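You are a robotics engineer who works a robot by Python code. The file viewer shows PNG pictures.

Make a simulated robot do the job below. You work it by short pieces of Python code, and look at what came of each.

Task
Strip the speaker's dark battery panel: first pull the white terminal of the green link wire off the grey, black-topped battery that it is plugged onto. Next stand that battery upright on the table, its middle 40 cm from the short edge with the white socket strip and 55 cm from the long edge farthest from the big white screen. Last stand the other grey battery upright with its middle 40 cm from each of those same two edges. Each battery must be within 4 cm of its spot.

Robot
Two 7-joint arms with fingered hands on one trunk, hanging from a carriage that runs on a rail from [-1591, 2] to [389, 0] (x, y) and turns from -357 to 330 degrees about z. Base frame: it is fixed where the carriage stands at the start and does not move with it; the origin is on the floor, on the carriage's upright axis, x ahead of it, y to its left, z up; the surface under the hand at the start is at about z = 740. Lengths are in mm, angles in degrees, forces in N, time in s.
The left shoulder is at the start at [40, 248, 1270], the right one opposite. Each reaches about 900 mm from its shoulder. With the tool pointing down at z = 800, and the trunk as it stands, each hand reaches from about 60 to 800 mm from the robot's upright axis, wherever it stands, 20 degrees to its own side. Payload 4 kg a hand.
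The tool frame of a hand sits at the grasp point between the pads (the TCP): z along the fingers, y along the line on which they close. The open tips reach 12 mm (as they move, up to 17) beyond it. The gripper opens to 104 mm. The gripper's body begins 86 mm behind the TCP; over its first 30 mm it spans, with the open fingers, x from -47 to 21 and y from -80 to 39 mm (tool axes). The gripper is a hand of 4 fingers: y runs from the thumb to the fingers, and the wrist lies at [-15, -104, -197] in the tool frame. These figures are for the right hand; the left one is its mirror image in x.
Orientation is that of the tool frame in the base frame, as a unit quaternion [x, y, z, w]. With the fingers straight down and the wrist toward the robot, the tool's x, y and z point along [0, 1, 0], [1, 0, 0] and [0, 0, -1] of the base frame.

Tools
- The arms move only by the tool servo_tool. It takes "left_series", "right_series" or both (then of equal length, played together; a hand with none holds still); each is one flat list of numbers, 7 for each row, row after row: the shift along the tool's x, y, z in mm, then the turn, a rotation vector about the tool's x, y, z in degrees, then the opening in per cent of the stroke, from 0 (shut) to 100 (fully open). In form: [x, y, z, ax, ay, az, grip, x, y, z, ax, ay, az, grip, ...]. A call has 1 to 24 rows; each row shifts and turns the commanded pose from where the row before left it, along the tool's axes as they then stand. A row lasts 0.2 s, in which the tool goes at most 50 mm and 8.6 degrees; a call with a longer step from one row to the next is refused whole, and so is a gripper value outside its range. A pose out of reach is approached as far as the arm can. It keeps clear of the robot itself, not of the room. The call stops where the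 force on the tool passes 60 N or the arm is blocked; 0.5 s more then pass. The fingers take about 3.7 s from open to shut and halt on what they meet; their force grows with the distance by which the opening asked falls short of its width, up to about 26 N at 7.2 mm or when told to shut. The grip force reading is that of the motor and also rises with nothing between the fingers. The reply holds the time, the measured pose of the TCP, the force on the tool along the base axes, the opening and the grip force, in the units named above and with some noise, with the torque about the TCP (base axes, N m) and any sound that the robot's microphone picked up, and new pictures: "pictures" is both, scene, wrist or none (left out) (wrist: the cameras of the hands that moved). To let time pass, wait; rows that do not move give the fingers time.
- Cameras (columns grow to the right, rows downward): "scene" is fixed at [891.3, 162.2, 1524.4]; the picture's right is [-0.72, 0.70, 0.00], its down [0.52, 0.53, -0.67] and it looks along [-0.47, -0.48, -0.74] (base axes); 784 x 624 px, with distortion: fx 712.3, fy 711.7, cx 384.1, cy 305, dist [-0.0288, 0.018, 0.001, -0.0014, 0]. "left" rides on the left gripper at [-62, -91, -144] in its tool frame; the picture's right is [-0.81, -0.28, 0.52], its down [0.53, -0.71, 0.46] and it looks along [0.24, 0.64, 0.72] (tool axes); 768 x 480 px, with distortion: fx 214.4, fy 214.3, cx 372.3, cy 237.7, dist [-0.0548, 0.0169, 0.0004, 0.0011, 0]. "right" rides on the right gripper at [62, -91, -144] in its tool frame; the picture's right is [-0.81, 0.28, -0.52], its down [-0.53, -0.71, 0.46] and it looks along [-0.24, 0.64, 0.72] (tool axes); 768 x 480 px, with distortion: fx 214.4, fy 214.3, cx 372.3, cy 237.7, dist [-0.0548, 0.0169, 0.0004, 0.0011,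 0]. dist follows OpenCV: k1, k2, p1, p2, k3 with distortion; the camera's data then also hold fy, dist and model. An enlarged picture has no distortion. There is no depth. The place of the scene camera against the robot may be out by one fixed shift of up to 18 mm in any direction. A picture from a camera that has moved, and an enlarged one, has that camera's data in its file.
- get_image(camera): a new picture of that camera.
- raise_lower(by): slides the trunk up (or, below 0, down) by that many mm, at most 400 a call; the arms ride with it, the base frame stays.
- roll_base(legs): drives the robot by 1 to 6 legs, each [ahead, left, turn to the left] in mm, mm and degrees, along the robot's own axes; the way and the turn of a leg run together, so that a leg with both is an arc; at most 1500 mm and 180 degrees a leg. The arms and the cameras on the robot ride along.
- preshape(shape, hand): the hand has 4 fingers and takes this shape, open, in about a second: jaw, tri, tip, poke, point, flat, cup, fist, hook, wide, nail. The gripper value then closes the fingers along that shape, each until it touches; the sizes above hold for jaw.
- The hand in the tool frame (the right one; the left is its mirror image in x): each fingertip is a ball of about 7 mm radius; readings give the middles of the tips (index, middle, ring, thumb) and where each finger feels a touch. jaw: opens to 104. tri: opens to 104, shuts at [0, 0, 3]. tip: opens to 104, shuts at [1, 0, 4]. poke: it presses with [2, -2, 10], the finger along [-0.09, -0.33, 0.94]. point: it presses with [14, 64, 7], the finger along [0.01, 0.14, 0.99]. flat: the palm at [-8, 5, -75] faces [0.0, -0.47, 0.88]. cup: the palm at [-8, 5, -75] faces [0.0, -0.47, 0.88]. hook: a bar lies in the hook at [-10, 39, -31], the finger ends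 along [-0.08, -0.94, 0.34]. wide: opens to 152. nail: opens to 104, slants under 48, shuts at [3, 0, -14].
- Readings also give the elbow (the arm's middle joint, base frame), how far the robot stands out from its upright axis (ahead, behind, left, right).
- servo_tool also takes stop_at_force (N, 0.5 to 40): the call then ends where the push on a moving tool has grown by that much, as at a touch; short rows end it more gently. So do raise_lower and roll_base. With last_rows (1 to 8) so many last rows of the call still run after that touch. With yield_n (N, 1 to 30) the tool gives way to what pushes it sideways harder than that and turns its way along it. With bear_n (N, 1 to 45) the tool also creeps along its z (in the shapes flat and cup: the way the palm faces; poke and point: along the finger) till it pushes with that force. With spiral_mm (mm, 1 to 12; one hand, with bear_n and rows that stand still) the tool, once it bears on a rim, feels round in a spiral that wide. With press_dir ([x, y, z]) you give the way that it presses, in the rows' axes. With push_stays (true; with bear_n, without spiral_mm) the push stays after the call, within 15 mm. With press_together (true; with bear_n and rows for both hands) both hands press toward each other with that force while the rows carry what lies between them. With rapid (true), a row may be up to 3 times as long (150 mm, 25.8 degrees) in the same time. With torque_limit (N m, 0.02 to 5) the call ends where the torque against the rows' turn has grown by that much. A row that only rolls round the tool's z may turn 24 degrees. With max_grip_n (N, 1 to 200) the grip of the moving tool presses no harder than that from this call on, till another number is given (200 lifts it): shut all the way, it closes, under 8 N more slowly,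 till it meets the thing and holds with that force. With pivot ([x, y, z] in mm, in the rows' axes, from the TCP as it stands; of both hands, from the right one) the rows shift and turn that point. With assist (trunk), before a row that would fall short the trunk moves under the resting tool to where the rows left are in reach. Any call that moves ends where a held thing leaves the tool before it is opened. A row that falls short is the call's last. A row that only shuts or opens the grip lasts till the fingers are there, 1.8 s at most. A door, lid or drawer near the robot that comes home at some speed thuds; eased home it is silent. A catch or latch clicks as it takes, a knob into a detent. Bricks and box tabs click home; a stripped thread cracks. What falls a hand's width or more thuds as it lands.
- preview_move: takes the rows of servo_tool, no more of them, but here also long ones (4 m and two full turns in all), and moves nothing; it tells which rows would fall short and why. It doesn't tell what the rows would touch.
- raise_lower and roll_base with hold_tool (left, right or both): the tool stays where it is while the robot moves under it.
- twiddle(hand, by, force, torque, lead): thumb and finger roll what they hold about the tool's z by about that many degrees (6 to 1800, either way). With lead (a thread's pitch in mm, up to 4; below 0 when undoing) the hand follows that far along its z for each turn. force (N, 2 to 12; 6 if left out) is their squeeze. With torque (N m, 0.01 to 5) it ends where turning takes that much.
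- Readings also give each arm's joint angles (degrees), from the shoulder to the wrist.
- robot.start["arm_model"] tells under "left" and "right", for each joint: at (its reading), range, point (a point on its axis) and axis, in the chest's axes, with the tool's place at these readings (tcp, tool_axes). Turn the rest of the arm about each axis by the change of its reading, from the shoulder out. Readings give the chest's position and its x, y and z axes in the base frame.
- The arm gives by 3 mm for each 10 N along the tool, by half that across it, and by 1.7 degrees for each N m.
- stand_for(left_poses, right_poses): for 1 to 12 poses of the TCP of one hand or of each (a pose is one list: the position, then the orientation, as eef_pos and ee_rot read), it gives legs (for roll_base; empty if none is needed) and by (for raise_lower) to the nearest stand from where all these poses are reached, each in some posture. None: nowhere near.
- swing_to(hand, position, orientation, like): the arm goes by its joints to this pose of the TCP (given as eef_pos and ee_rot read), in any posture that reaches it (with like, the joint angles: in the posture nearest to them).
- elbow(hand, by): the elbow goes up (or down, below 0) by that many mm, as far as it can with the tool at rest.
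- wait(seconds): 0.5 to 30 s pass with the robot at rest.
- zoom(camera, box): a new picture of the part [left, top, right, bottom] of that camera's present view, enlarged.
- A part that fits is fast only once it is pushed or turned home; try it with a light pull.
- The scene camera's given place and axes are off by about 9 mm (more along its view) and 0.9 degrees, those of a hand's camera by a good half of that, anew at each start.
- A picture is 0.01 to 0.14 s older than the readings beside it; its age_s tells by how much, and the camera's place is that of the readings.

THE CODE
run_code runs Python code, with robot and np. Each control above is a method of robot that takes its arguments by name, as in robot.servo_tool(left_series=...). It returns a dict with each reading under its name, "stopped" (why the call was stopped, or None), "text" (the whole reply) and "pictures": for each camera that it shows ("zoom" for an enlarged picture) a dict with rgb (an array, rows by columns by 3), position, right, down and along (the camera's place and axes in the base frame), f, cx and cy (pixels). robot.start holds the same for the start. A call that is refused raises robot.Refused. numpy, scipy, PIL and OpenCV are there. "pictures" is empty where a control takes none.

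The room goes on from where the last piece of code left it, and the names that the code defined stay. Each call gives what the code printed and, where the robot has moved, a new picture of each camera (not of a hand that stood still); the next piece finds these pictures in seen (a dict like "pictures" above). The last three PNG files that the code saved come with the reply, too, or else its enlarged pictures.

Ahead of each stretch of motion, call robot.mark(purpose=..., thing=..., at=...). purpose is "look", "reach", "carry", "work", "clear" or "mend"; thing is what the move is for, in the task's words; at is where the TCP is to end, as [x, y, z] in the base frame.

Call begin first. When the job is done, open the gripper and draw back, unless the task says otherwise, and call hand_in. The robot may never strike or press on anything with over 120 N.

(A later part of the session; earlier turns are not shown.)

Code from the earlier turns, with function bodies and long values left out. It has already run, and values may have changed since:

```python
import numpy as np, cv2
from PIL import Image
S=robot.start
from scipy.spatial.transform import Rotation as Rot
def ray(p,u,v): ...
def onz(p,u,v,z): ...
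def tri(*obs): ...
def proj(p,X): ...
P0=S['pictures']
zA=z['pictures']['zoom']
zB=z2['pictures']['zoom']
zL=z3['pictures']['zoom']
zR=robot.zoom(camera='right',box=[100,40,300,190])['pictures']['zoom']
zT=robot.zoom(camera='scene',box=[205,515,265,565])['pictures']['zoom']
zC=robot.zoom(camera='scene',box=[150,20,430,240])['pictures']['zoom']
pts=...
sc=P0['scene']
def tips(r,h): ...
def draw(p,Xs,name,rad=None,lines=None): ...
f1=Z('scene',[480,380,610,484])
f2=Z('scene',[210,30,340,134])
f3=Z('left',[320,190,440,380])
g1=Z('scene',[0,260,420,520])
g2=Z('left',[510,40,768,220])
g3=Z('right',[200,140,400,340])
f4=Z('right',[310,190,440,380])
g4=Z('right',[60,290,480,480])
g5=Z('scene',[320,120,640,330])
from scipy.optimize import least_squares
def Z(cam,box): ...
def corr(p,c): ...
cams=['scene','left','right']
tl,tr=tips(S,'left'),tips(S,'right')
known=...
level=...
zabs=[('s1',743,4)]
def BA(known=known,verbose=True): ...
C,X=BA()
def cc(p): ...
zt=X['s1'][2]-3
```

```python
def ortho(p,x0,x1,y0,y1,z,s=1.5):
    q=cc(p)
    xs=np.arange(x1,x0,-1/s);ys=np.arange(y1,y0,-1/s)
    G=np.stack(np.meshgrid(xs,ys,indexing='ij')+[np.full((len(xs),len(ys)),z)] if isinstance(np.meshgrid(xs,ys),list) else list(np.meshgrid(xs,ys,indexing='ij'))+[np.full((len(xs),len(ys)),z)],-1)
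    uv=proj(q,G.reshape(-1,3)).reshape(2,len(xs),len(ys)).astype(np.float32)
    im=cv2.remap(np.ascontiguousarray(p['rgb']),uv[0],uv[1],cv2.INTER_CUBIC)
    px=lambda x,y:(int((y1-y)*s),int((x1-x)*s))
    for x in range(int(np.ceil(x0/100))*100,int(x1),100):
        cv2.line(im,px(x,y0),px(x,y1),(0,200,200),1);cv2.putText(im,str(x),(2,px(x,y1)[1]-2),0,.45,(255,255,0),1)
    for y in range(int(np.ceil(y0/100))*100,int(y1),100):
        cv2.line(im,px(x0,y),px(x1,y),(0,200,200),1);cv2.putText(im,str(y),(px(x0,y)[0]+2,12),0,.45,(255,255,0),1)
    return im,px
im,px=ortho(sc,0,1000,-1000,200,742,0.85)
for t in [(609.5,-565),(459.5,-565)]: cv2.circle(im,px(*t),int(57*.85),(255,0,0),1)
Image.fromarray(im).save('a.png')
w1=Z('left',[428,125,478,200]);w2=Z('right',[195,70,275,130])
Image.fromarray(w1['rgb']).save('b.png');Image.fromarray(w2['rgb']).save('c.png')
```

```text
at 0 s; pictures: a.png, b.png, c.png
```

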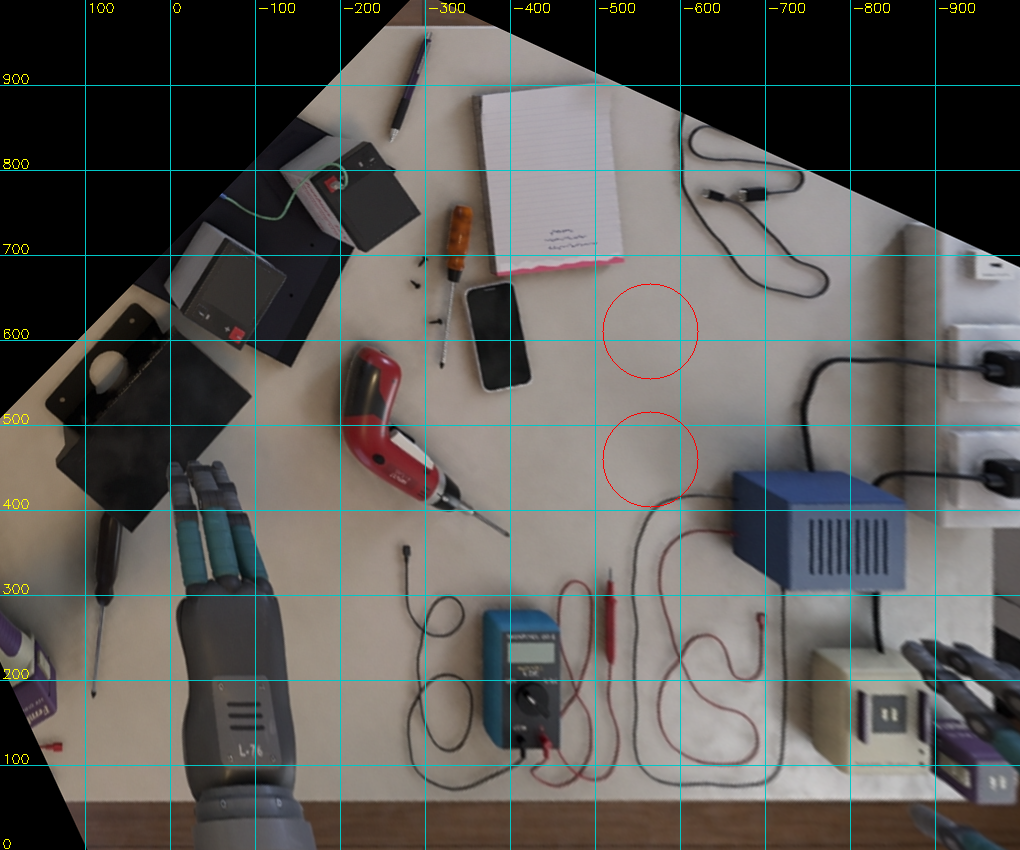

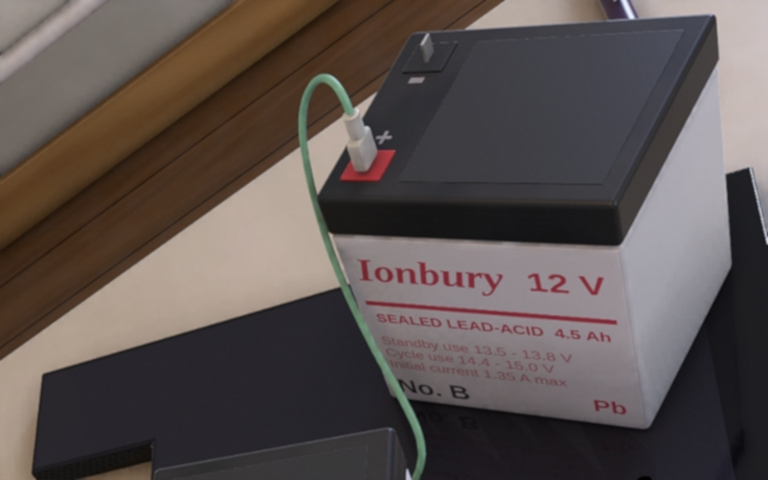

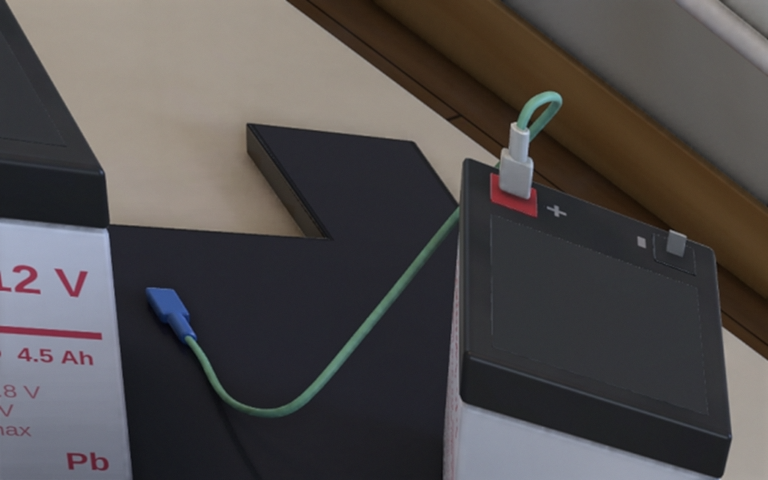

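```python
def T(*obs): return tri(*[(cc(p),u,v) for p,u,v in obs])
cB=np.mean([X[k] for k in ('B_red','B_blk','B_TL','B_TR')],0);cA=np.mean([X[k] for k in ('A_red','A_blk','A_TL','A_BL')],0)
u=(X['B_red']-X['B_TR']+X['B_blk']-X['B_TL']);v=(X['B_red']-X['B_blk']+X['B_TR']-X['B_TL'])
print('B',cB,np.linalg.norm(u)/2,np.linalg.norm(v)/2,np.degrees(np.arctan2(u[1],u[0])),np.degrees(np.arctan2(v[1],v[0])))
ua=(X['A_TL']-X['A_red']+X['A_BL']-X['A_blk']);va=(X['A_blk']-X['A_red']+X['A_BL']-X['A_TL'])
print('A',cA,np.linalg.norm(ua)/2,np.linalg.norm(va)/2,np.degrees(np.arctan2(ua[1],ua[0])),np.degrees(np.arctan2(va[1],va[0])))
dirv=lambda a:np.array([np.cos(np.radians(a)),np.sin(np.radians(a)),0])
u=dirv(35.3);v=dirv(125.3);UP=np.array([0,0,1.])
loc=lambda P:np.array([(P-cB)@u,(P-cB)@v,(P-cB)[2]])
print('neck top',T((zT,314,271),(w1,351,113),(w2,520,128)))
print('body top',T((zT,328,322),(w1,359,137),(w2,517,160)))
for o in [((zT,402,476),(w1,339,180),(w2,491,174)),((zT,453,318),(w1,382,179),(w2,490,201)),((w1,396,149),(w2,537,216))]: print('red',T(*o),loc(T(*o)[0]))
print('blk tab top',T((zA,168,304),(w1,426,36),(w2,678,235)))
def dense(L):
    L=np.array(L,float);return np.vstack([np.linspace(a,b,30) for a,b in zip(L[:-1],L[1:])])
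wl=dense([(351,113),(342,92),(331,79),(320,77),(309,90),(303,120),(305,160),(316,210),(333,260),(360,320),(392,380),(415,425),(422,455),(415,478)])
wr=dense([(521,128),(527,108),(541,97),(555,96),(557,106),(545,121),(532,135),(498,166),(458,213),(420,260),(380,310),(340,360),(305,398),(280,412),(250,411),(225,398),(205,365),(188,338)])
ws=[(317,312),(300,311),(280,325),(264,348),(257,375),(264,400),(290,417),(330,427),(380,430),(430,425),(480,412),(520,400),(545,397),(570,413),(595,455),(613,510),(619,570),(626,604)]
ca,c1,c2=cc(zA),cc(w1),cc(w2)
for s in ws:
    out=[]
    for c,W in ((c1,wl),(c2,wr)):
        b=min((tri((ca,*s),(c,*w)) for w in W),key=lambda t:sum(t[1]));out.append((b[0],loc(b[0]),b[1]))
    print(s,*out[0],'|',*out[1])
print('blue end',onz(c2,160,289,755))
for uv in [(249,123),(414,141),(330,238),(110,225)]: print('panel',onz(c2,*uv,752.5))
for uv in [(208,212),(206,254),(258,243),(190,389),(183,455)]: print('panel',onz(cc(zL),*uv,752.5))
print('bracket',T((zB,580,42),(zL,483,459)),T((zB,619,376),(zL,291,430)),T((sc,612,454),(P0['left'],472,425)),T((sc,638,546),(P0['left'],395,383)))
```

```text
B [ 785.4 -175.7  852.6] 88.93109735491782 68.57959022350411 34.8520957753139 126.36457974120394
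A [686.9 -41.8 852.9] 88.474170712452 69.61311776524154 -31.236369294331116 57.64782516116841
neck top (array([ 799.9, -139. ,  874.8]), [0.1, 0.4, 0.4])
body top (array([ 800.1, -139.2,  865.3]), [0.4, 0.4, 0.6])
red (array([ 802. , -130.4,  854.2]), [0.3, 0.5, 0.4]) [39.6 27.4  1.6]
red (array([ 791.1, -138.2,  854.2]), [0.2, 0.5, 0.5]) [26.3 27.3  1.6]
red (array([ 798.4, -147.5,  854.5]), [0.3, 0.3]) [26.8 15.5  1.9]
blk tab top (array([ 825.1, -175.2,  861.5]), [0.1, 0.8, 0.8])
(317, 312) [ 799.8 -138.8  875.4] [33.  21.8 22.8] [0.0, 0.0] | [ 799.7 -139.2  874.7] [32.7 21.5 22. ] [0.1, 0.1]
(300, 311) [ 803.7 -139.3  881.4] [35.9 19.1 28.8] [0.0, 0.0] | [ 803.6 -139.5  881.1] [35.7 19.  28.5] [0.0, 0.0]
(280, 325) [ 809.6 -140.   881.1] [40.3 15.1 28.5] [0.0, 0.0] | [ 809.7 -139.7  881.8] [40.6 15.3 29.2] [0.0, 0.0]
(264, 348) [ 814.8 -143.2  869.6] [42.7  9.5 17. ] [0.0, 0.0] | [ 815.9 -138.4  879.6] [46.4 12.8 27. ] [0.2, 0.2]
(257, 375) [ 821.  -136.   875.1] [51.9 11.8 22.5] [0.0, 0.0] | [ 820.8 -136.2  874.3] [51.7 11.7 21.7] [0.1, 0.1]
(264, 400) [ 822.7 -132.8  867.4] [55.2 13.4 14.8] [0.1, 0.1] | [ 823.2 -130.7  872.1] [56.9 14.9 19.5] [0.0, 0.0]
(290, 417) [ 819.5 -128.4  858.5] [55.1 18.9  5.9] [0.1, 0.1] | [ 819.8 -127.1  861.1] [56.1 19.8  8.5] [0.0, 0.0]
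(330, 427) [ 812.1 -123.8  846.7] [51.7 27.  -5.9] [0.0, 0.0] | [ 812.1 -124.   846.3] [51.6 26.7 -6.4] [0.1, 0.1]
(380, 430) [ 801.  -119.7  832. ] [ 45.   36.7 -20.6] [0.0, 0.0] | [ 800.8 -120.2  830.9] [ 44.6  36.4 -21.7] [0.0, 0.0]
(430, 425) [ 788.2 -117.1  817.8] [ 36.1  46.2 -34.8] [0.1, 0.1] | [ 788.  -117.5  816.6] [ 35.7  46.  -36. ] [0.0, 0.0]
(480, 412) [ 773.7 -115.3  804.5] [ 25.2  56.  -48.1] [0.0, 0.0] | [ 773.4 -115.8  803.3] [ 24.8  55.8 -49.3] [0.0, 0.0]
(520, 400) [ 761.4 -113.9  794.2] [ 16.1  64.3 -58.4] [0.0, 0.0] | [ 761.2 -114.6  792.8] [ 15.5  63.9 -59.8] [0.1, 0.1]
(545, 397) [ 754.2 -112.3  786.6] [ 11.1  69.7 -66. ] [0.0, 0.0] | [ 754.  -112.8  785.5] [ 10.6  69.4 -67.1] [0.0, 0.0]
(570, 413) [ 749.9 -107.4  776.1] [ 10.4  76.2 -76.5] [0.0, 0.0] | [ 749.9 -107.5  775.8] [ 10.3  76.2 -76.8] [0.0, 0.0]
(595, 455) [ 751.6 -101.2  768.1] [ 15.4  80.3 -84.6] [5.4, 5.4] | [750.7 -96.4 765.4] [ 17.4  84.7 -87.2] [0.0, 0.0]
(613, 510) [756.8 -95.9 758.3] [ 22.7  81.6 -94.3] [12.7, 12.7] | [755.8 -83.  757.3] [ 29.4  92.7 -95.3] [0.0, 0.0]
(619, 570) [764.9 -92.  745.7] [  31.6   80.2 -106.9] [19.0, 19.0] | [765.3 -69.7 753.8] [ 44.8  98.1 -98.8] [0.0, 0.0]
(626, 604) [768.8 -89.1 739.5] [  36.4   80.3 -113.1] [23.1, 23.1] | [770.2 -60.9 754.2] [ 53.8 102.5 -98.4] [0.0, 0.0]
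blue end [781.9 -41.4 755. ]
panel [878.9   4.  752.5]
panel [927.6 -21.8 752.5]
panel [853.7 -44.1 752.5]
panel [795.7 -14.3 752.5]
panel [928.2 -19.3 752.5]
panel [878.7   3.6 752.5]
panel [851.6 -42.5 752.5]
panel [750.4  73.1 752.5]
panel [697.4 101.  752.5]
bracket (array([566.8, -71.8, 813.4]), [0.2, 0.2]) (array([637.2,   8.1, 812.4]), [0.2, 0.2]) (array([420.9,  56.4, 811.5]), [0.5, 0.5]) (array([492.2, 137.6, 810.5]), [0.6, 0.6])
at 0 s; pictures: none, as the robot has not moved
```

```python
R0=Rot.from_matrix(np.array([[0,1,0],[1,0,0],[0,0,-1.]]).T)
def ori(yaw,tilt=0,pitch=0):
    # tilt>0: wrist leans toward tool +x
    return Rot.from_euler('z',yaw,degrees=True)*R0*Rot.from_euler('y',-tilt,degrees=True)*Rot.from_euler('x',pitch,degrees=True)
RL=ori(-54.7,28);RR=ori(-54.7,-33)
print(RL.as_matrix().T.round(2).tolist(),RR.as_matrix().T.round(2).tolist())
term=np.array([800,-139.1,862.5])
pL=term-RL.apply([-1,0,4]);pR=cB+u*2+[0,0,-22]
print('Lcam',loc(pL+RL.apply([-62,-91,-144])),'Rcam',loc(pR+RR.apply([62,-91,-144])),'Lw',pL+RL.apply([15,-104,-197]),'Rw',pR+RR.apply([-15,-104,-197]))
pose=lambda p,R:[float(a) for a in list(p)+list(R.as_quat())]
LP=[pose(pL,RL),pose([865,-95,765],ori(-54.7,15))]
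RP=[pose(pR,RR),pose([610,-565,820],ori(-90,-33)),pose([687,-42,825],ori(58)),pose([462,-562,815],ori(0))]
print(robot.stand_for(left_poses=LP,right_poses=RP))
r=robot.get_image(camera='scene');print(r.keys())
AM=S['arm_model']
def fk(h,q,full=False):
    m=AM[h];R=np.eye(3);t=np.zeros(3);J=[]
    for a,p,q0,qi in zip(m['axis'],m['point'],m['at'],q):
        J.append(R@np.array(p)+t)
        Ri=Rot.from_rotvec(np.array(a)*np.radians(qi-q0)).as_matrix();ti=np.array(p)-Ri@np.array(p)
        t=R@ti+t;R=R@Ri
    P=R@np.array(m['tcp'])+t;Rt=R@np.array(m['tool_axes']).T
    return (P,Rt,np.array(J)) if full else (P,Rt)
def ik(h,p,R,chest,head,q0,w=0.02):
    Rc=Rot.from_euler('z',head,degrees=True);pc=Rc.inv().apply(np.array(p)-chest);Rt=(Rc.inv()*R)
    lo,hi=np.array(AM[h]['range']).T
    def f(q):
        P,M=fk(h,q);return np.r_[P-pc,200*(Rot.from_matrix(M)*Rt.inv()).as_rotvec(),w*(q-q0)]
    o=least_squares(f,np.clip(q0,lo+1.01,hi-1.01),bounds=(lo+1,hi-1));J=fk(h,o.x,True)[2]
    return o.x,np.linalg.norm(o.fun[:6]),Rc.apply(J[3])+chest
for bx,hd in [(300,0),(350,0),(300,-15)]:
    print(bx,hd)
    for h,PP in (('left',LP),('right',RP)):
        q=np.array(AM[h]['at'])
        for P in PP:
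            q,e,el=ik(h,P[:3],Rot.from_quat(P[3:]),np.array([bx,0,1270]),hd,q);print(' ',h,q,round(e,1),el)
```

```text
[[0.72, 0.51, -0.47], [0.58, -0.82, 0.0], [-0.38, -0.27, -0.88]] [[0.68, 0.48, 0.54], [0.58, -0.82, -0.0], [0.44, 0.31, -0.84]]
Lcam [ 48.6 112.4 169.2] Rcam [-24.4  91.  132.5] Lw [ 828.4    8.5 1032.5] Rw [ 629.1 -158.9  987.7]
{'stopped': None, 'text': 'legs: [[376.0, -0.4, 0.0]]\nby: -100.0', 'legs': [[376.0, -0.4, 0.0]], 'by': -100.0, 'pictures': {}}
dict_keys(['stopped', 'text', 'taken', 'pictures'])
300 0
  left [ 29.2 -10.4 -26.6  68.6  43.  -74.9 -18.5] 0.0 [ 518.7  176.2 1007.2]
  left [ 36.  -10.  -27.3  45.8  41.8 -57.7 -35.1] 0.0 [ 548.5  178.2 1029.5]
  right [  9.6  38.1 -48.8 115.5 -14.6 -77.4 124.1] 0.0 [ 404.7 -430.6 1007.7]
  right [-50.5  33.   23.5 120.1  -7.2 -54.3 121.1] 0.0 [ 153.2 -435.3 1079.3]
  right [  8.4  30.5 -42.4 116.8  34.3 -63.6  -9.4] 0.0 [ 405.  -395.4  986.5]
  right [  30.5  114.  -108.5  115.4  -89.1  -23.4  171. ] 3.9 [ 278.2 -556.6 1355.7]
350 0
  left [ 21.9  -6.2 -31.7  81.4  42.6 -75.5 -12.4] 0.0 [534.1 197.1 982.3]
  left [ 26.4  -4.5 -33.   63.5  40.  -60.3 -26.7] 0.0 [556.1 205.9 992.9]
  right [  1.9  40.5 -48.2 122.4 -19.5 -79.3 126. ] 0.0 [ 419.1 -441.7 1009.2]
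  right [-60.3  30.   27.  123.5  -9.4 -49.1 124.5] 0.0 [ 165.5 -422.8 1110.7]
  right [  2.1  33.8 -43.7 124.2  29.  -63.   -5.4] 0.0 [ 422.8 -411.3  989.6]
  right [  18.9  113.7 -108.3  115.9  -89.5  -34.8  171. ] 7.0 [ 347.4 -557.2 1364.8]
300 -15
  left [ 20.1   3.6 -19.5  86.5  45.2 -75.5 -10.4] 0.0 [539.4 203.1 975.3]
  left [ 23.3   5.9 -21.2  69.4  41.9 -61.  -24.8] 0.0 [558.  210.8 984. ]
  right [-65.  146.   19.7 120.7 163.   34.   24.1] 152.7 [ 482.1 -484.7 1360. ]
  right [-65.  113.4  -0.9 113.9 163.   52.   24.1] 45.2 [ 322.1 -571.5 1296.4]
  right [-65.  146.   32.4 127.8 163.    9.1 -72. ] 151.4 [ 485.2 -480.2 1364.2]
  right [-52.  127.8 -33.7 113.1 106.2  39.   -0.7] 0.0 [ 361.7 -549.8 1364. ]
at 0 s; pictures: scene
```

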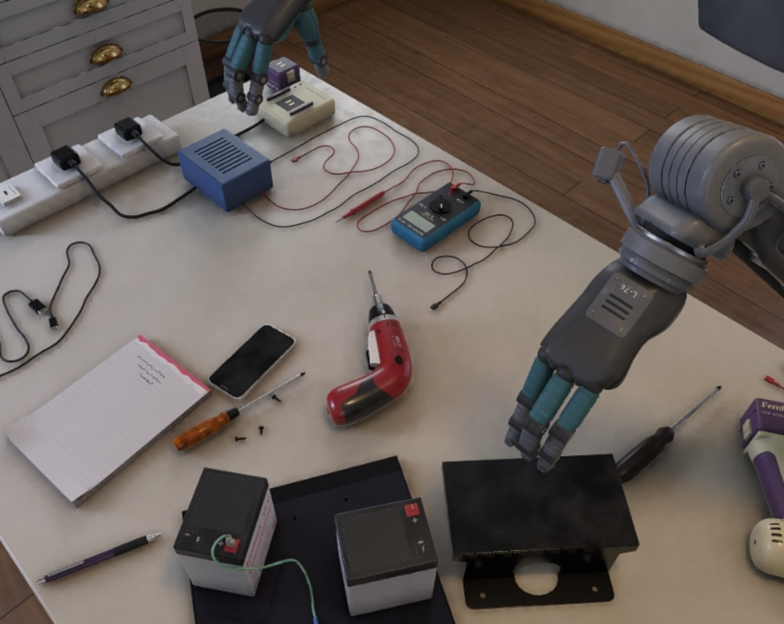

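```python
from scipy.spatial.transform import Slerp, RotationSpline
from scipy.interpolate import PchipInterpolator
def cur(r,h): return np.array(r[h+'_eef_pos'],float),Rot.from_quat(r[h+'_ee_rot'])
def rows(start,seq):
    p,R=start;out=[]
    for q,Q,g in seq:
        q=np.array(q,float)
        out+=list(R.inv().apply(q-p))+list((R.inv()*Q).as_rotvec(degrees=True))+[float(np.clip(g,0,100))];p,R=q,Q
    return [float(a) for a in out]
for bx in (250,300,350):
    sh=np.array([bx,0,0])
    zR_=RR.apply([0,0,1])
    seqR=[(pR-zR_*90+[0,0,30],RR),(pR,RR),(pR+[0,0,50],RR),([610,-565,870],ori(-90,-33)),([610,-565,820],ori(-90,-33)),([570,-565,920],ori(-90,-33)),([640,-300,960],ori(-15,-15)),([687,-42,920],ori(58)),([687,-42,825],ori(58)),([687,-42,920],ori(58)),([462,-562,900],ori(0)),([462,-562,815],ori(0))]
    print(bx,robot.preview_move(right_series=rows(cur(S,'right'),[(np.array(p)-sh,R,100) for p,R in seqR]))['text'])
    seqL=[(pL+[20,15,60],RL),(pL,RL),(pL+[0,0,30],RL),([865,-95,880],RL),([865,-95,765],ori(-54.7,15)),([865,-95,950],ori(-54.7,15)),([800,200,1000],ori(0,0))]
    print(bx,robot.preview_move(left_series=rows(cur(S,'left'),[(np.array(p)-sh,R,100) for p,R in seqL]))['text'])
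```

```text
250 every row is in reach
right fingertips at the last pose, as now bent (base frame): [[269.0, -555.0, 811.0], [270.0, -572.0, 810.0], [270.0, -589.0, 814.0], [152.0, -562.0, 812.0]]
250 left hand would fall short: row 5 (row 5: the arm is stretched; short by 37.0 mm and 4.0 degrees; another posture of the arm reaches the last pose; with assist the robot looks for a place from which the rows are in reach)
left fingertips at the last pose, as now bent (base frame): [[608.0, 193.0, 997.0], [609.0, 210.0, 996.0], [610.0, 227.0, 1000.0], [491.0, 199.0, 998.0]]
300 right hand would fall short: row 7, 8, 9, 11, 12 (row 7: joint 4 at its end (1 is at the shoulder); short by 189.0 mm and 52.0 degrees; another posture of the arm reaches the last pose; with assist the robot looks for a place from which the rows are in reach)
right fingertips at the last pose, as now bent (base frame): [[219.0, -555.0, 811.0], [220.0, -572.0, 810.0], [220.0, -589.0, 814.0], [102.0, -562.0, 812.0]]
300 every row is in reach
left fingertips at the last pose, as now bent (base frame): [[558.0, 193.0, 997.0], [559.0, 210.0, 996.0], [560.0, 227.0, 1000.0], [441.0, 200.0, 998.0]]
350 right hand would fall short: row 1, 7, 8, 9, 10, 11 (row 1: joint 4 at its end (1 is at the shoulder); short by 132.0 mm and 28.0 degrees; another posture of the arm reaches the last pose; with assist the robot looks for a place from which the rows are in reach)
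right fingertips at the last pose, as now bent (base frame): [[169.0, -556.0, 811.0], [170.0, -573.0, 810.0], [170.0, -590.0, 814.0], [52.0, -562.0, 812.0]]
350 every row is in reach
left fingertips at the last pose, as now bent (base frame): [[508.0, 193.0, 997.0], [509.0, 210.0, 996.0], [510.0, 228.0, 1000.0], [391.0, 200.0, 998.0]]
at 0 s; pictures: scene
```

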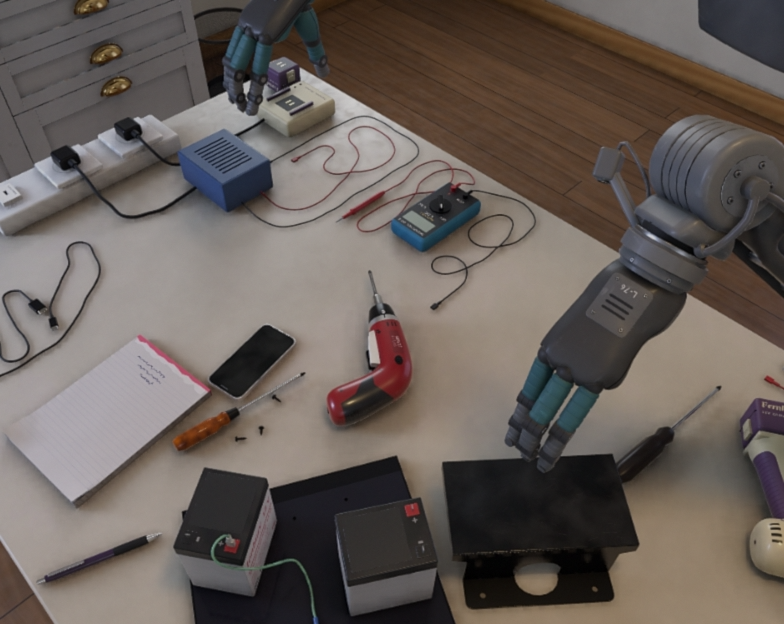

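```python
def path(start,g0,wps,n=None,vmax=42,wmax=7.5,ease=True):
    """smooth path through waypoints (p,R,g) -> list of row poses"""
    Ps=np.array([start[0]]+[w[0] for w in wps],float);Rs=Rot.concatenate([start[1]]+[w[1] for w in wps]);Gs=np.array([g0]+[w[2] for w in wps],float)
    d=np.maximum(np.linalg.norm(np.diff(Ps,axis=0),axis=1)/vmax,np.degrees((Rs[:-1].inv()*Rs[1:]).magnitude())/wmax)+1e-3
    t=np.r_[0,np.cumsum(d)]
    fp=PchipInterpolator(t,Ps);rv=(Rs*start[1].inv()).as_rotvec();fr=PchipInterpolator(t,rv)
    tt=np.linspace(0,t[-1],400);PP=fp(tt);QQ=Rot.from_rotvec(fr(tt))*start[1]
    s=np.r_[0,np.cumsum(np.maximum(np.linalg.norm(np.diff(PP,axis=0),axis=1)/vmax,np.degrees((QQ[:-1].inv()*QQ[1:]).magnitude())/wmax)+1e-9)]
    if n is None: n=int(np.ceil(s[-1]+(1.6 if ease else 0)))
    w=np.ones(n)
    if ease and n>=4: w[0]=.5;w[-1]=.3;w[-2]=.65
    tk=np.interp(np.cumsum(w)/w.sum()*s[-1],s,tt)
    return [(fp(a),Rot.from_rotvec(fr(a))*start[1],np.interp(a,t,Gs)) for a in tk]
for bx in (265,280):
    sh=np.array([bx,0,0])
    seqR=[(pR-zR_*70,RR),(pR,RR),(pR+[0,0,40],RR),([610,-565,860],ori(-90,-33)),([610,-565,820],ori(-90,-33)),([590,-565,890],ori(-90,-33)),([690,-300,915],ori(-15,-15)),([687,-42,900],ori(58)),([687,-42,825],ori(58)),([687,-42,880],ori(58)),([462,-562,880],ori(0)),([462,-562,815],ori(0)),([462,-562,920],ori(0))]
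    print(bx,robot.preview_move(right_series=rows(cur(S,'right'),[(np.array(p)-sh,R,100) for p,R in seqR]))['text'])
    seqL=[(pL+[20,15,60],RL),(pL,RL),(pL+[0,0,30],RL),([860,-90,880],RL),([860,-90,765],ori(-54.7,15)),([860,-90,900],ori(-54.7,15)),([800,200,1000],ori(-20,0))]
    print(bx,robot.preview_move(left_series=rows(cur(S,'left'),[(np.array(p)-sh,R,100) for p,R in seqL]))['text'])
```

```text
265 every row is in reach
right fingertips at the last pose, as now bent (base frame): [[254.0, -555.0, 916.0], [255.0, -572.0, 915.0], [255.0, -589.0, 919.0], [137.0, -562.0, 917.0]]
265 every row is in reach
left fingertips at the last pose, as now bent (base frame): [[588.0, 174.0, 997.0], [595.0, 190.0, 996.0], [601.0, 205.0, 1000.0], [480.0, 220.0, 998.0]]
280 every row is in reach
right fingertips at the last pose, as now bent (base frame): [[239.0, -555.0, 916.0], [240.0, -572.0, 915.0], [240.0, -589.0, 919.0], [122.0, -562.0, 917.0]]
280 every row is in reach
left fingertips at the last pose, as now bent (base frame): [[573.0, 174.0, 997.0], [580.0, 190.0, 996.0], [586.0, 205.0, 1000.0], [465.0, 220.0, 998.0]]
at 0 s; pictures: scene
```

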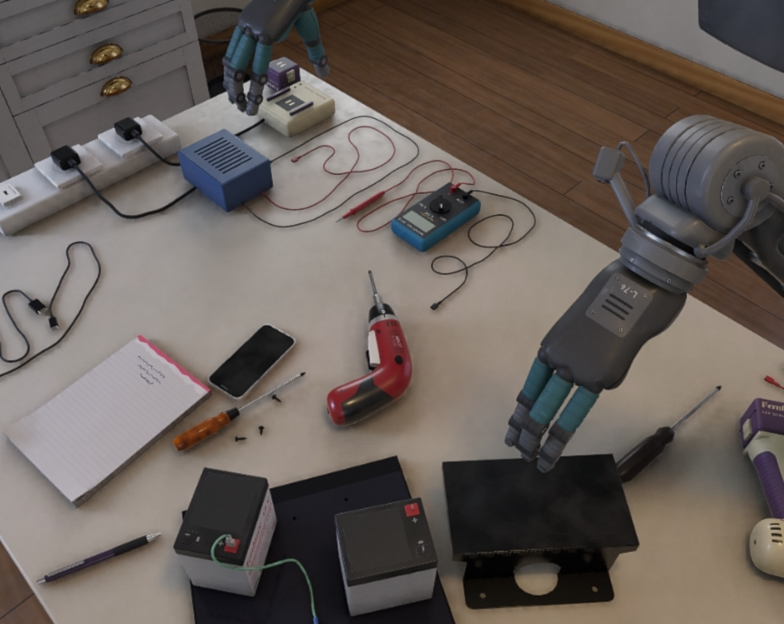

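```python
robot.mark(purpose='reach',thing='white terminal of the green link wire',at=[814,28,1013])
r=robot.roll_base(legs=[[272,0,0]]);print(r['text'])
r=robot.preshape(shape='tip',hand='left');print(r['text'])
```

```text
time_s: 2.2
left_eef_pos: [813.5, 28.3, 1015.0]
left_ee_rot: [0.706, 0.708, 0.0, 0.0]
left_ft_force: [0.7, 0.9, -0.4]
left_moment: [0.01, 0.04, -0.02]
left_grip_width: 103.8
left_grasp_force: 0.0
left_shape: jaw
left_fingertips: [[-6.6, 57.4, 3.1], [10.7, 58.8, 4.0], [28.0, 60.0, 0.7], [0.2, -59.5, 1.7]]
left_joint angles: [33.4, 4.7, -37.1, 107.1, 1.6, -101.4, 37.7]
left_elbow: [509.0, 258.5, 1013.1]
right_eef_pos: [701.1, -477.3, 1048.4]
right_ee_rot: [0.707, 0.707, 0.0, 0.0]
right_ft_force: [-0.8, -0.6, 0.3]
right_moment: [-0.02, 0.0, 0.02]
right_grip_width: 103.8
right_grasp_force: 0.0
right_shape: jaw
right_fingertips: [[5.5, 58.1, 2.0], [-11.4, 58.3, 3.6], [-27.3, 58.9, -0.5], [0.3, -58.6, 2.2]]
right_joint angles: [-9.0, 144.8, -33.4, 123.1, 66.7, 3.8, 66.5]
right_elbow: [378.4, -448.8, 1519.9]
trunk travel left (down, up): [-392.0, 371.0]
robot x, y, heading: [271.3, -0.6, 0.1]
stands out: [619.0, 94.0, 327.0, 545.0]
chest position: [271.7, 0.0, 1269.9]
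chest axes: [[1.0, 0.0014, 0.0003], [-0.0014, 1.0, 0.0], [-0.0003, 0.0, 1.0]]
time_s: 3.1
left_eef_pos: [813.7, 28.5, 1014.8]
left_ee_rot: [0.706, 0.708, 0.0, 0.0]
left_ft_force: [-0.7, 0.3, -0.4]
left_moment: [0.0, -0.01, -0.02]
left_grip_width: 103.2
left_grasp_force: 0.1
left_shape: tip
left_fingertips: [[-1.8, 58.0, 2.6], [9.1, -2.9, -43.3], [25.2, -7.6, -51.1], [0.2, -59.5, 1.7]]
left_joint angles: [33.4, 4.7, -37.1, 107.1, 1.6, -101.4, 37.7]
left_elbow: [510.7, 255.7, 1013.7]
right_eef_pos: [701.3, -477.2, 1048.3]
right_ee_rot: [0.707, 0.707, 0.0, 0.0]
right_ft_force: [-0.6, -0.8, -0.4]
right_moment: [0.02, 0.02, 0.0]
right_grip_width: 103.8
right_grasp_force: 0.1
right_shape: jaw
right_fingertips: [[5.5, 58.1, 2.0], [-11.4, 58.3, 3.6], [-27.3, 58.9, -0.5], [0.3, -58.6, 2.2]]
right_joint angles: [-9.0, 144.7, -33.4, 123.1, 66.7, 3.8, 66.5]
right_elbow: [375.7, -447.9, 1517.5]
trunk travel left (down, up): [-392.0, 371.0]
robot x, y, heading: [273.3, 0.2, 0.1]
stands out: [609.0, 94.0, 327.0, 545.0]
chest position: [272.0, 0.0, 1269.9]
chest axes: [[1.0, 0.0014, 0.0], [-0.0014, 1.0, 0.0], [0.0, 0.0, 1.0]]
at 3 s; pictures: scene, right, left
```

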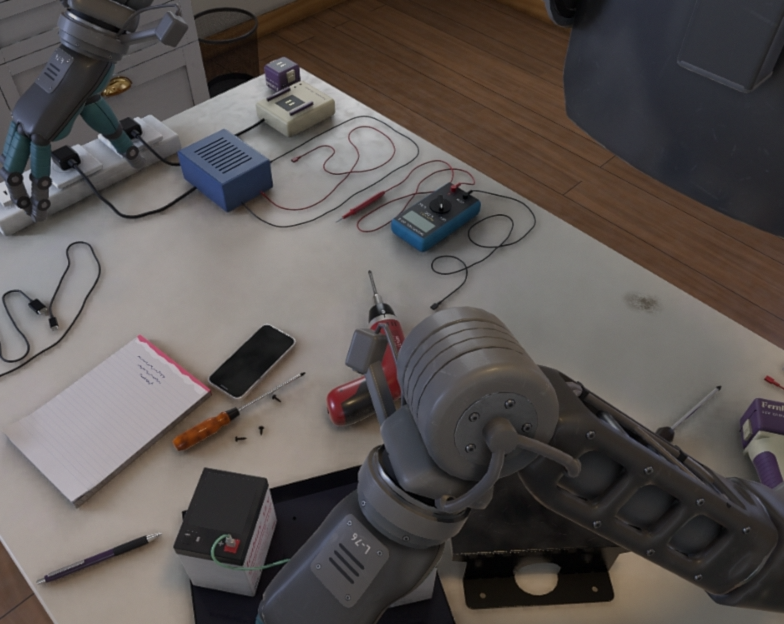

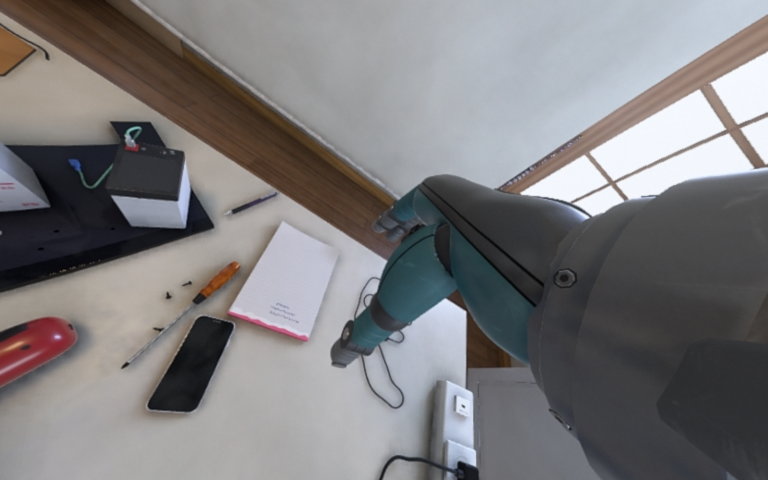

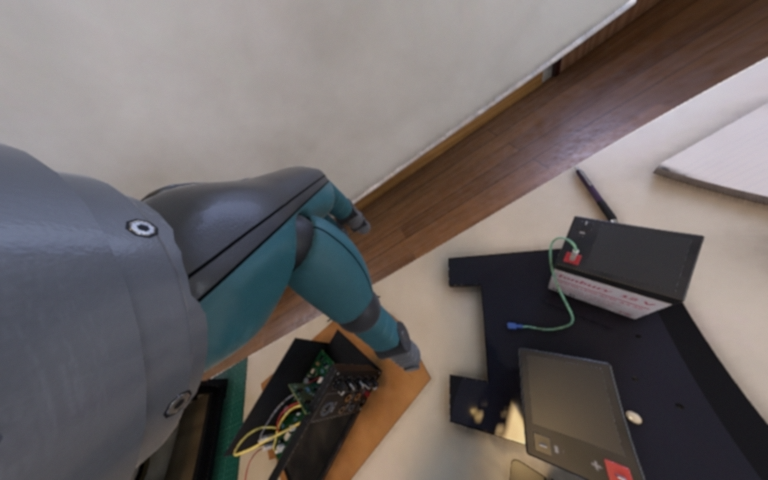

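```python
r1=r
h1=Z('left',[490,190,720,420]);h2=Z('right',[50,100,350,380]);h3=Z('scene',[0,110,160,230])
ks=['B_red','B_blk','B_TL','B_TR','termtop','Bplus','Bminus','hole1','hole2','A_TL','A_BL','pentip','s1','s2','sdtip','nb1','nb2','nb3','panel_c2']
for h,n in ((h1,'a.png'),(h2,'b.png')):
    draw(cc(h),[X[k] for k in ks],n);print({k:proj(cc(h),X[k]).round().tolist() for k in ks})
draw(cc(h3),tips(r,'right'),'c.png',7);print([proj(cc(h3),a) for a in tips(r,'right')])
```

```text
{'B_red': [288.0, 159.0], 'B_blk': [328.0, 56.0], 'B_TL': [590.0, 101.0], 'B_TR': [554.0, 238.0], 'termtop': [329.0, 131.0], 'Bplus': [328.0, 127.0], 'Bminus': [343.0, 92.0], 'hole1': [459.0, 308.0], 'hole2': [531.0, 445.0], 'A_TL': [403.0, 367.0], 'A_BL': [210.0, 329.0], 'pentip': [426.0, 82.0], 's1': [811.0, 236.0], 's2': [900.0, 311.0], 'sdtip': [1637.0, 621.0], 'nb1': [1155.0, 180.0], 'nb2': [1728.0, -65.0], 'nb3': [742.0, -205.0], 'panel_c2': [482.0, 111.0]}
{'B_red': [242.0, 68.0], 'B_blk': [353.0, 88.0], 'B_TL': [340.0, 165.0], 'B_TR': [213.0, 154.0], 'termtop': [252.0, 61.0], 'Bplus': [282.0, 84.0], 'Bminus': [320.0, 91.0], 'hole1': [228.0, 222.0], 'hole2': [112.0, 256.0], 'A_TL': [32.0, 99.0], 'A_BL': [2.0, 17.0], 'pentip': [427.0, 199.0], 's1': [364.0, 314.0], 's2': [326.0, 339.0], 'sdtip': [242.0, 464.0], 'nb1': [431.0, 363.0], 'nb2': [568.0, 408.0], 'nb3': [624.0, 256.0], 'panel_c2': [408.0, 216.0]}
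[array([199.4, 531.3]), array([163.7, 499.7]), array([119.3, 451.3]), array([673.6, 284. ])]
at 3 s; pictures: a.png, b.png, c.png
```

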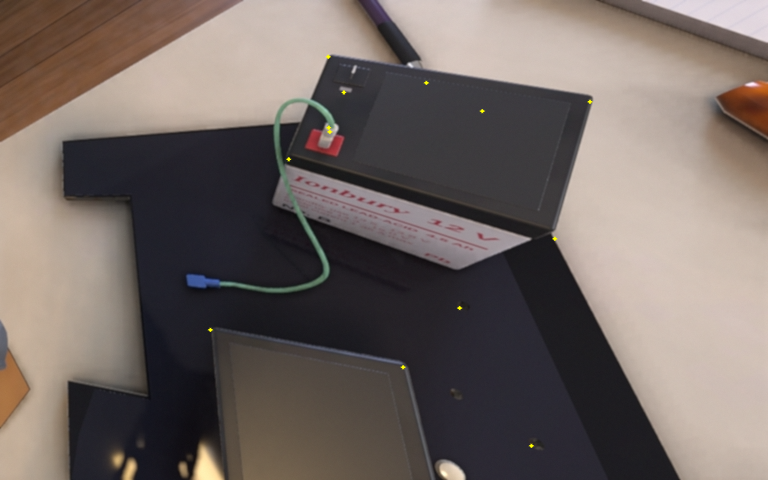

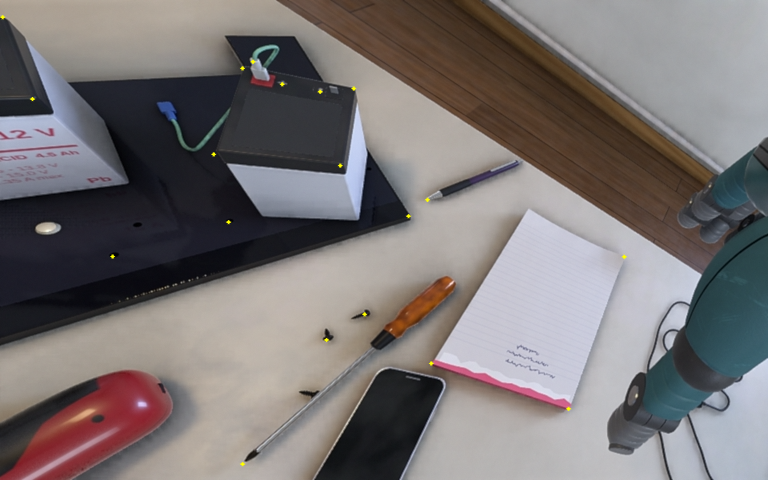

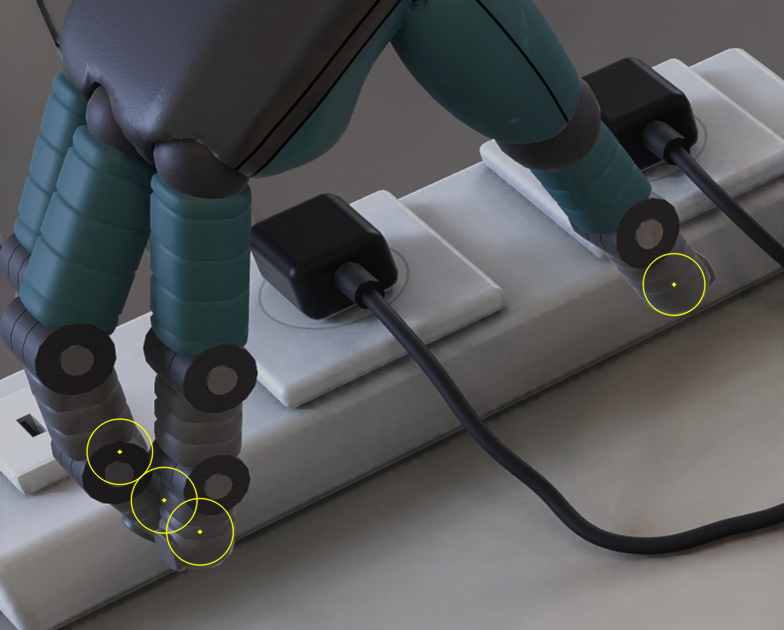

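```python
RR=ori(-54.7,-30);pR=cB+u*1+[0,0,-20];zR_=RR.apply([0,0,1])
preR=pR-zR_*60;hovL=pL+u*22+[0,0,55]
sR=path(cur(r,'right'),100,[(preR+[-15,-70,45],ori(-44,-24),100),(preR,RR,100)],vmax=36,wmax=6.5)
n=len(sR)
sL=path(cur(r,'left'),100,[(hovL+[22,40,35],ori(-40,22),45),(hovL,RL,28)],n=n)
a,b=rows(cur(r,'left'),sL),rows(cur(r,'right'),sR)
pv=robot.preview_move(left_series=a,right_series=b);print(n,pv['text'])
def show(r,hs=('left','right')):
    print('t',r['time_s'],'stopped',r['stopped'])
    for l in r['text'].split('\n'):
        if any(l.startswith(h) for h in hs) or not l.startswith(('left','right','trunk','robot x','stands','chest a','time')): print(l)
if 'every row' in pv['text']:
    robot.mark(purpose='reach',thing='grey battery with the white terminal',at=[float(x) for x in pR])
    r=robot.servo_tool(left_series=a,right_series=b);show(r);print(hovL,preR)
```

```text
12 every row is in reach
left fingertips at the last pose, as now bent (base frame): [[851.0, -174.0, 917.0], [841.0, -106.0, 953.0], [853.0, -93.0, 953.0], [785.0, -77.0, 918.0]]
right fingertips at the last pose, as now bent (base frame): [[800.0, -236.0, 885.0], [789.0, -245.0, 876.0], [776.0, -254.0, 871.0], [728.0, -144.0, 883.0]]
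t 6.0 stopped None
left_eef_pos: [820.0, -125.9, 919.8]
left_ee_rot: [0.925, 0.294, -0.23, 0.076]
left_ft_force: [0.4, 0.6, -0.5]
left_moment: [-0.03, 0.02, -0.01]
left_grip_width: 28.5
left_grasp_force: 0.1
left_shape: tip
left_fingertips: [[-0.3, 20.8, 3.7], [9.8, -4.3, -47.3], [25.1, -7.1, -56.1], [0.5, -22.5, 2.9]]
left_joint angles: [46.7, 0.5, -45.0, 62.6, 66.3, -67.8, -10.9]
left_elbow: [563.1, 229.8, 1063.2]
right_eef_pos: [762.6, -191.7, 884.3]
right_ee_rot: [0.92, 0.293, 0.247, -0.079]
right_ft_force: [0.0, -0.2, 0.4]
right_moment: [0.0, 0.02, 0.01]
right_grip_width: 103.9
right_grasp_force: 0.0
right_shape: jaw
right_fingertips: [[5.5, 58.1, 2.0], [-11.4, 58.3, 3.6], [-27.3, 58.9, -0.5], [0.3, -58.6, 2.2]]
right_joint angles: [9.4, 38.7, -41.2, 122.5, -8.3, -84.7, 114.5]
right_elbow: [379.2, -432.5, 1009.7]
left joints allow a turn about the tool's z of: [40.0, -110.0]
right joints allow a turn about the tool's z of: [60.0, -360.0]
chest position: [271.9, 0.0, 1269.9]
[ 820.2 -124.8  920.6] [ 761.8 -192.4  884.6]
at 6 s; pictures: scene, right, left
```

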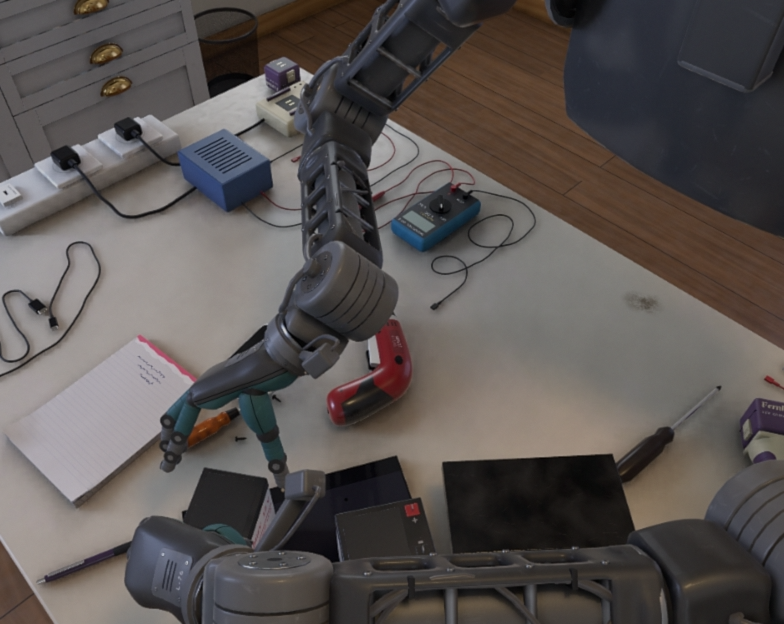

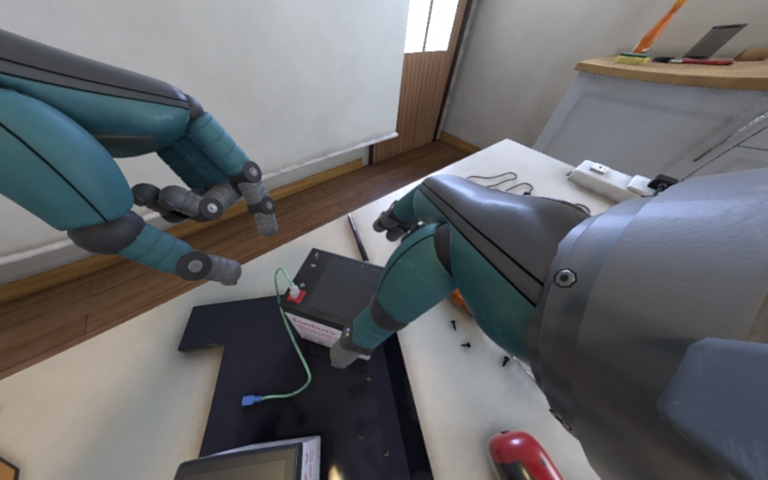

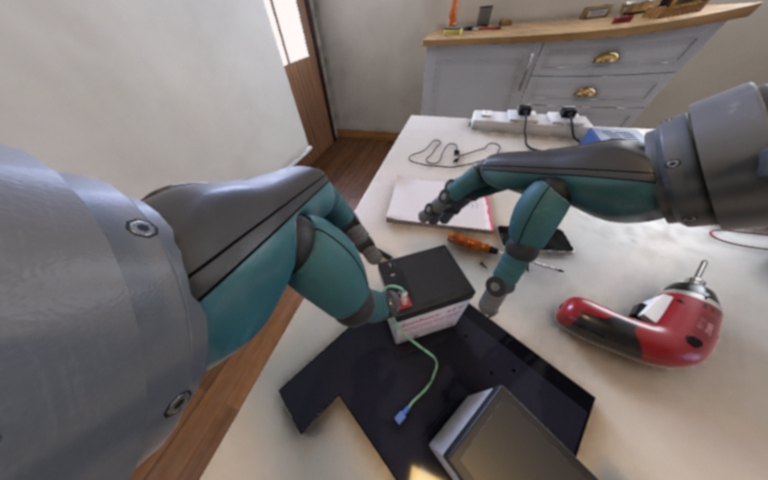

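```python
r2=r
i1=Z('left',[340,190,540,340]);i2=Z('right',[190,190,400,370])
ks=['B_red','B_blk','B_TL','B_TR','Bplus','Bminus']
for h,n in ((i1,'a.png'),(i2,'b.png')):
    q=cc(h);draw(q,list(tips(r,'left'))+list(tips(r,'right')),n,7);q['rgb']=np.array(Image.open(n));draw(q,[X[k] for k in ks]+[[799.9,-139,874.8],[800.1,-139.2,865.3]],n)
    print({k:proj(q,X[k]).round().tolist() for k in ks},[proj(q,a).round().tolist() for a in list(tips(r,'left'))+list(tips(r,'right'))],h['f'])
```

```text
{'B_red': [248.0, 400.0], 'B_blk': [183.0, 231.0], 'B_TL': [394.0, 176.0], 'B_TR': [495.0, 324.0], 'Bplus': [252.0, 323.0], 'Bminus': [231.0, 268.0]} [[173.0, 211.0], [41.0, 234.0], [-45.0, 268.0], [218.0, 352.0], [327.0, 91.0], [356.0, 101.0], [390.0, 98.0], [520.0, 369.0]] 664.0
{'B_red': [348.0, 311.0], 'B_blk': [437.0, 157.0], 'B_TL': [642.0, 216.0], 'B_TR': [598.0, 394.0], 'Bplus': [410.0, 256.0], 'Bminus': [440.0, 205.0]} [[318.0, 104.0], [57.0, 23.0], [-22.0, 11.0], [208.0, 224.0], [611.0, 104.0], [643.0, 129.0], [681.0, 145.0], [509.0, 435.0]] 547.9
at 6 s; pictures: a.png, b.png
```

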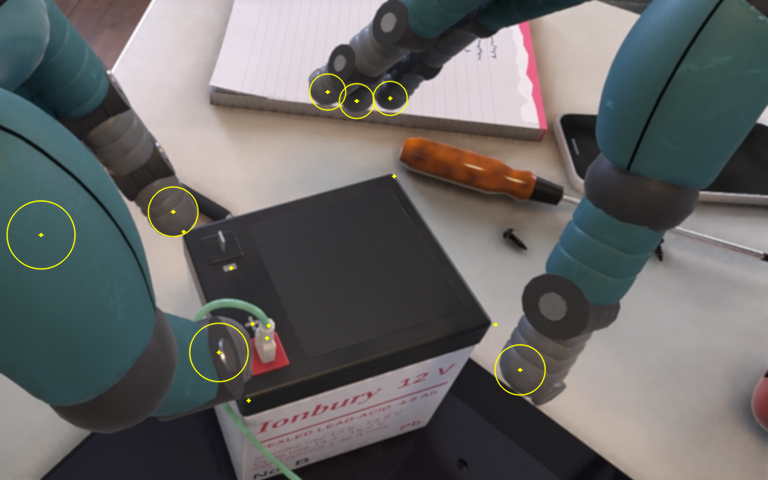

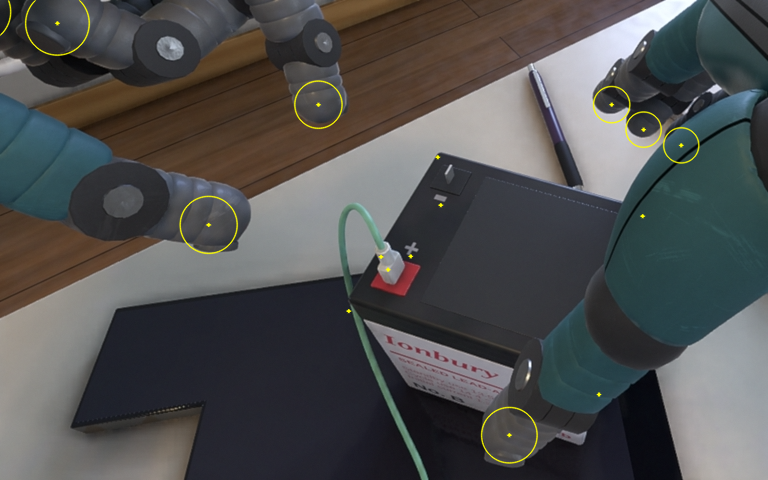

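```python
def add(p,d):
    for k,uv in d.items(): pts.setdefault(k,[]).append((p,*uv))
add(h1,dict(B_blk=(329,55),B_TL=(592,97),B_TR=(555,231),B_red=(289,157),Bminus=(345,89),hole1=(465,306),hole2=(537,444),A_TL=(407,364),A_BL=(213,329),termtop=(331,128)))
add(h2,dict(B_red=(246,68),B_blk=(355,88),B_TL=(346,167),B_TR=(218,149),Bminus=(321,89),hole1=(231,220),hole2=(115,254),pentip=(427,199),sdtip=(245,462),nb1=(432,363),nb2=(571,406),nb3=(625,257)))
add(i1,dict(B_red=(242,395),B_blk=(183,229),B_TL=(394,174),B_TR=(490,319),Bminus=(229,267),termtop=(265,326)))
add(i2,dict(B_red=(351,298),B_blk=(440,153),Bplus=(412,248),Bminus=(441,198),termtop=(383,248)))
t2l,t2r,t1r=tips(r2,'left'),tips(r2,'right'),tips(r1,'right')
known+= [(i2,320,100,t2l[0],1.5),(i2,216,219,t2l[3],2.5),(i1,172,211,t2l[0],1.5),(i1,526,373,t2r[3],2.5),(i1,326,85,t2r[0],2),(h3,200,533,t1r[0],2),(h3,675,280,t1r[3],2)]
C,X=BA(known,False);print({k:np.round(c,2).tolist() for k,c in C.items()})
for k in ['B_red','B_blk','B_TL','B_TR','termtop','Bplus','Bminus','A_red','A_blk','A_TL','A_BL','hole1','s1','rcon']: print(k,X[k],T(*pts[k])[1])
cB=np.mean([X[k] for k in ('B_red','B_blk','B_TL','B_TR')],0);cA=np.mean([X[k] for k in ('A_red','A_blk','A_TL','A_BL')],0);print(cB,cA)
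zt=X['s1'][2]-3
for p,uv in [(zC,(35,292)),(f2,(2,416)),(f2,(545,232)),(g5,(72,0)),(g5,(728,384))]: print(uv,onz(cc(p),*uv,zt))
```

```text
{'scene': [-3.12, 3.41, -7.8, -0.41, 0.44, 0.11], 'left': [-5.55, 2.67, 7.84, 0.02, 0.01, -0.17], 'right': [2.86, 0.49, 1.46, -0.31, 0.36, -0.26]}
B_red [ 803.5 -123.6  851.4] [1.7, 0.4, 0.3, 0.8, 0.1, 1.1, 0.7]
B_blk [ 843.1 -179.2  852.3] [0.1, 0.4, 1.6, 0.7, 0.2, 0.3, 0.9]
B_TL [ 770.1 -230.4  851.3] [0.2, 1.0, 1.0, 0.2, 1.8, 0.8]
B_TR [ 731.  -174.4  851.6] [0.5, 1.0, 2.0, 0.6, 2.3, 0.8]
termtop [ 801.3 -139.7  872.8] [0.8, 0.4, 0.1, 0.1, 0.6, 0.4]
Bplus [ 808.2 -149.2  852.8] [0.2, 0.3, 0.2, 0.2]
Bminus [ 821.4 -168.3  853.1] [0.4, 0.4, 0.4, 0.0, 0.9, 0.5, 0.3]
A_red [631.1 -48.5 850.9] [0.6, 1.0, 0.7]
A_blk [668.9  10.7 851.8] [0.2, 0.3, 0.2]
A_TL [707.2 -94.5 852.1] [0.5, 0.7, 0.6, 0.4]
A_BL [744.1 -36.  852.6] [0.4, 1.0, 0.9, 0.3]
hole1 [ 716.  -161.9  751.9] [0.2, 0.6, 0.6, 0.7, 0.7]
s1 [ 696.6 -297.6  743.9] [0.3, 0.0, 0.4]
rcon [ 273.9 -692.5  743.1] [0.4, 0.4]
[ 786.9 -176.9  851.7] [687.9 -42.1 851.8]
(35, 292) [ 375.3 -968.   740.9]
(2, 416) [ 262.7 -969.3  740.9]
(545, 232) [  57.2 -932.8  740.9]
(72, 0) [  55.8 -781.6  740.9]
(728, 384) [  58.9 -149.3  740.9]
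at 6 s; pictures: none, as the robot has not moved
```

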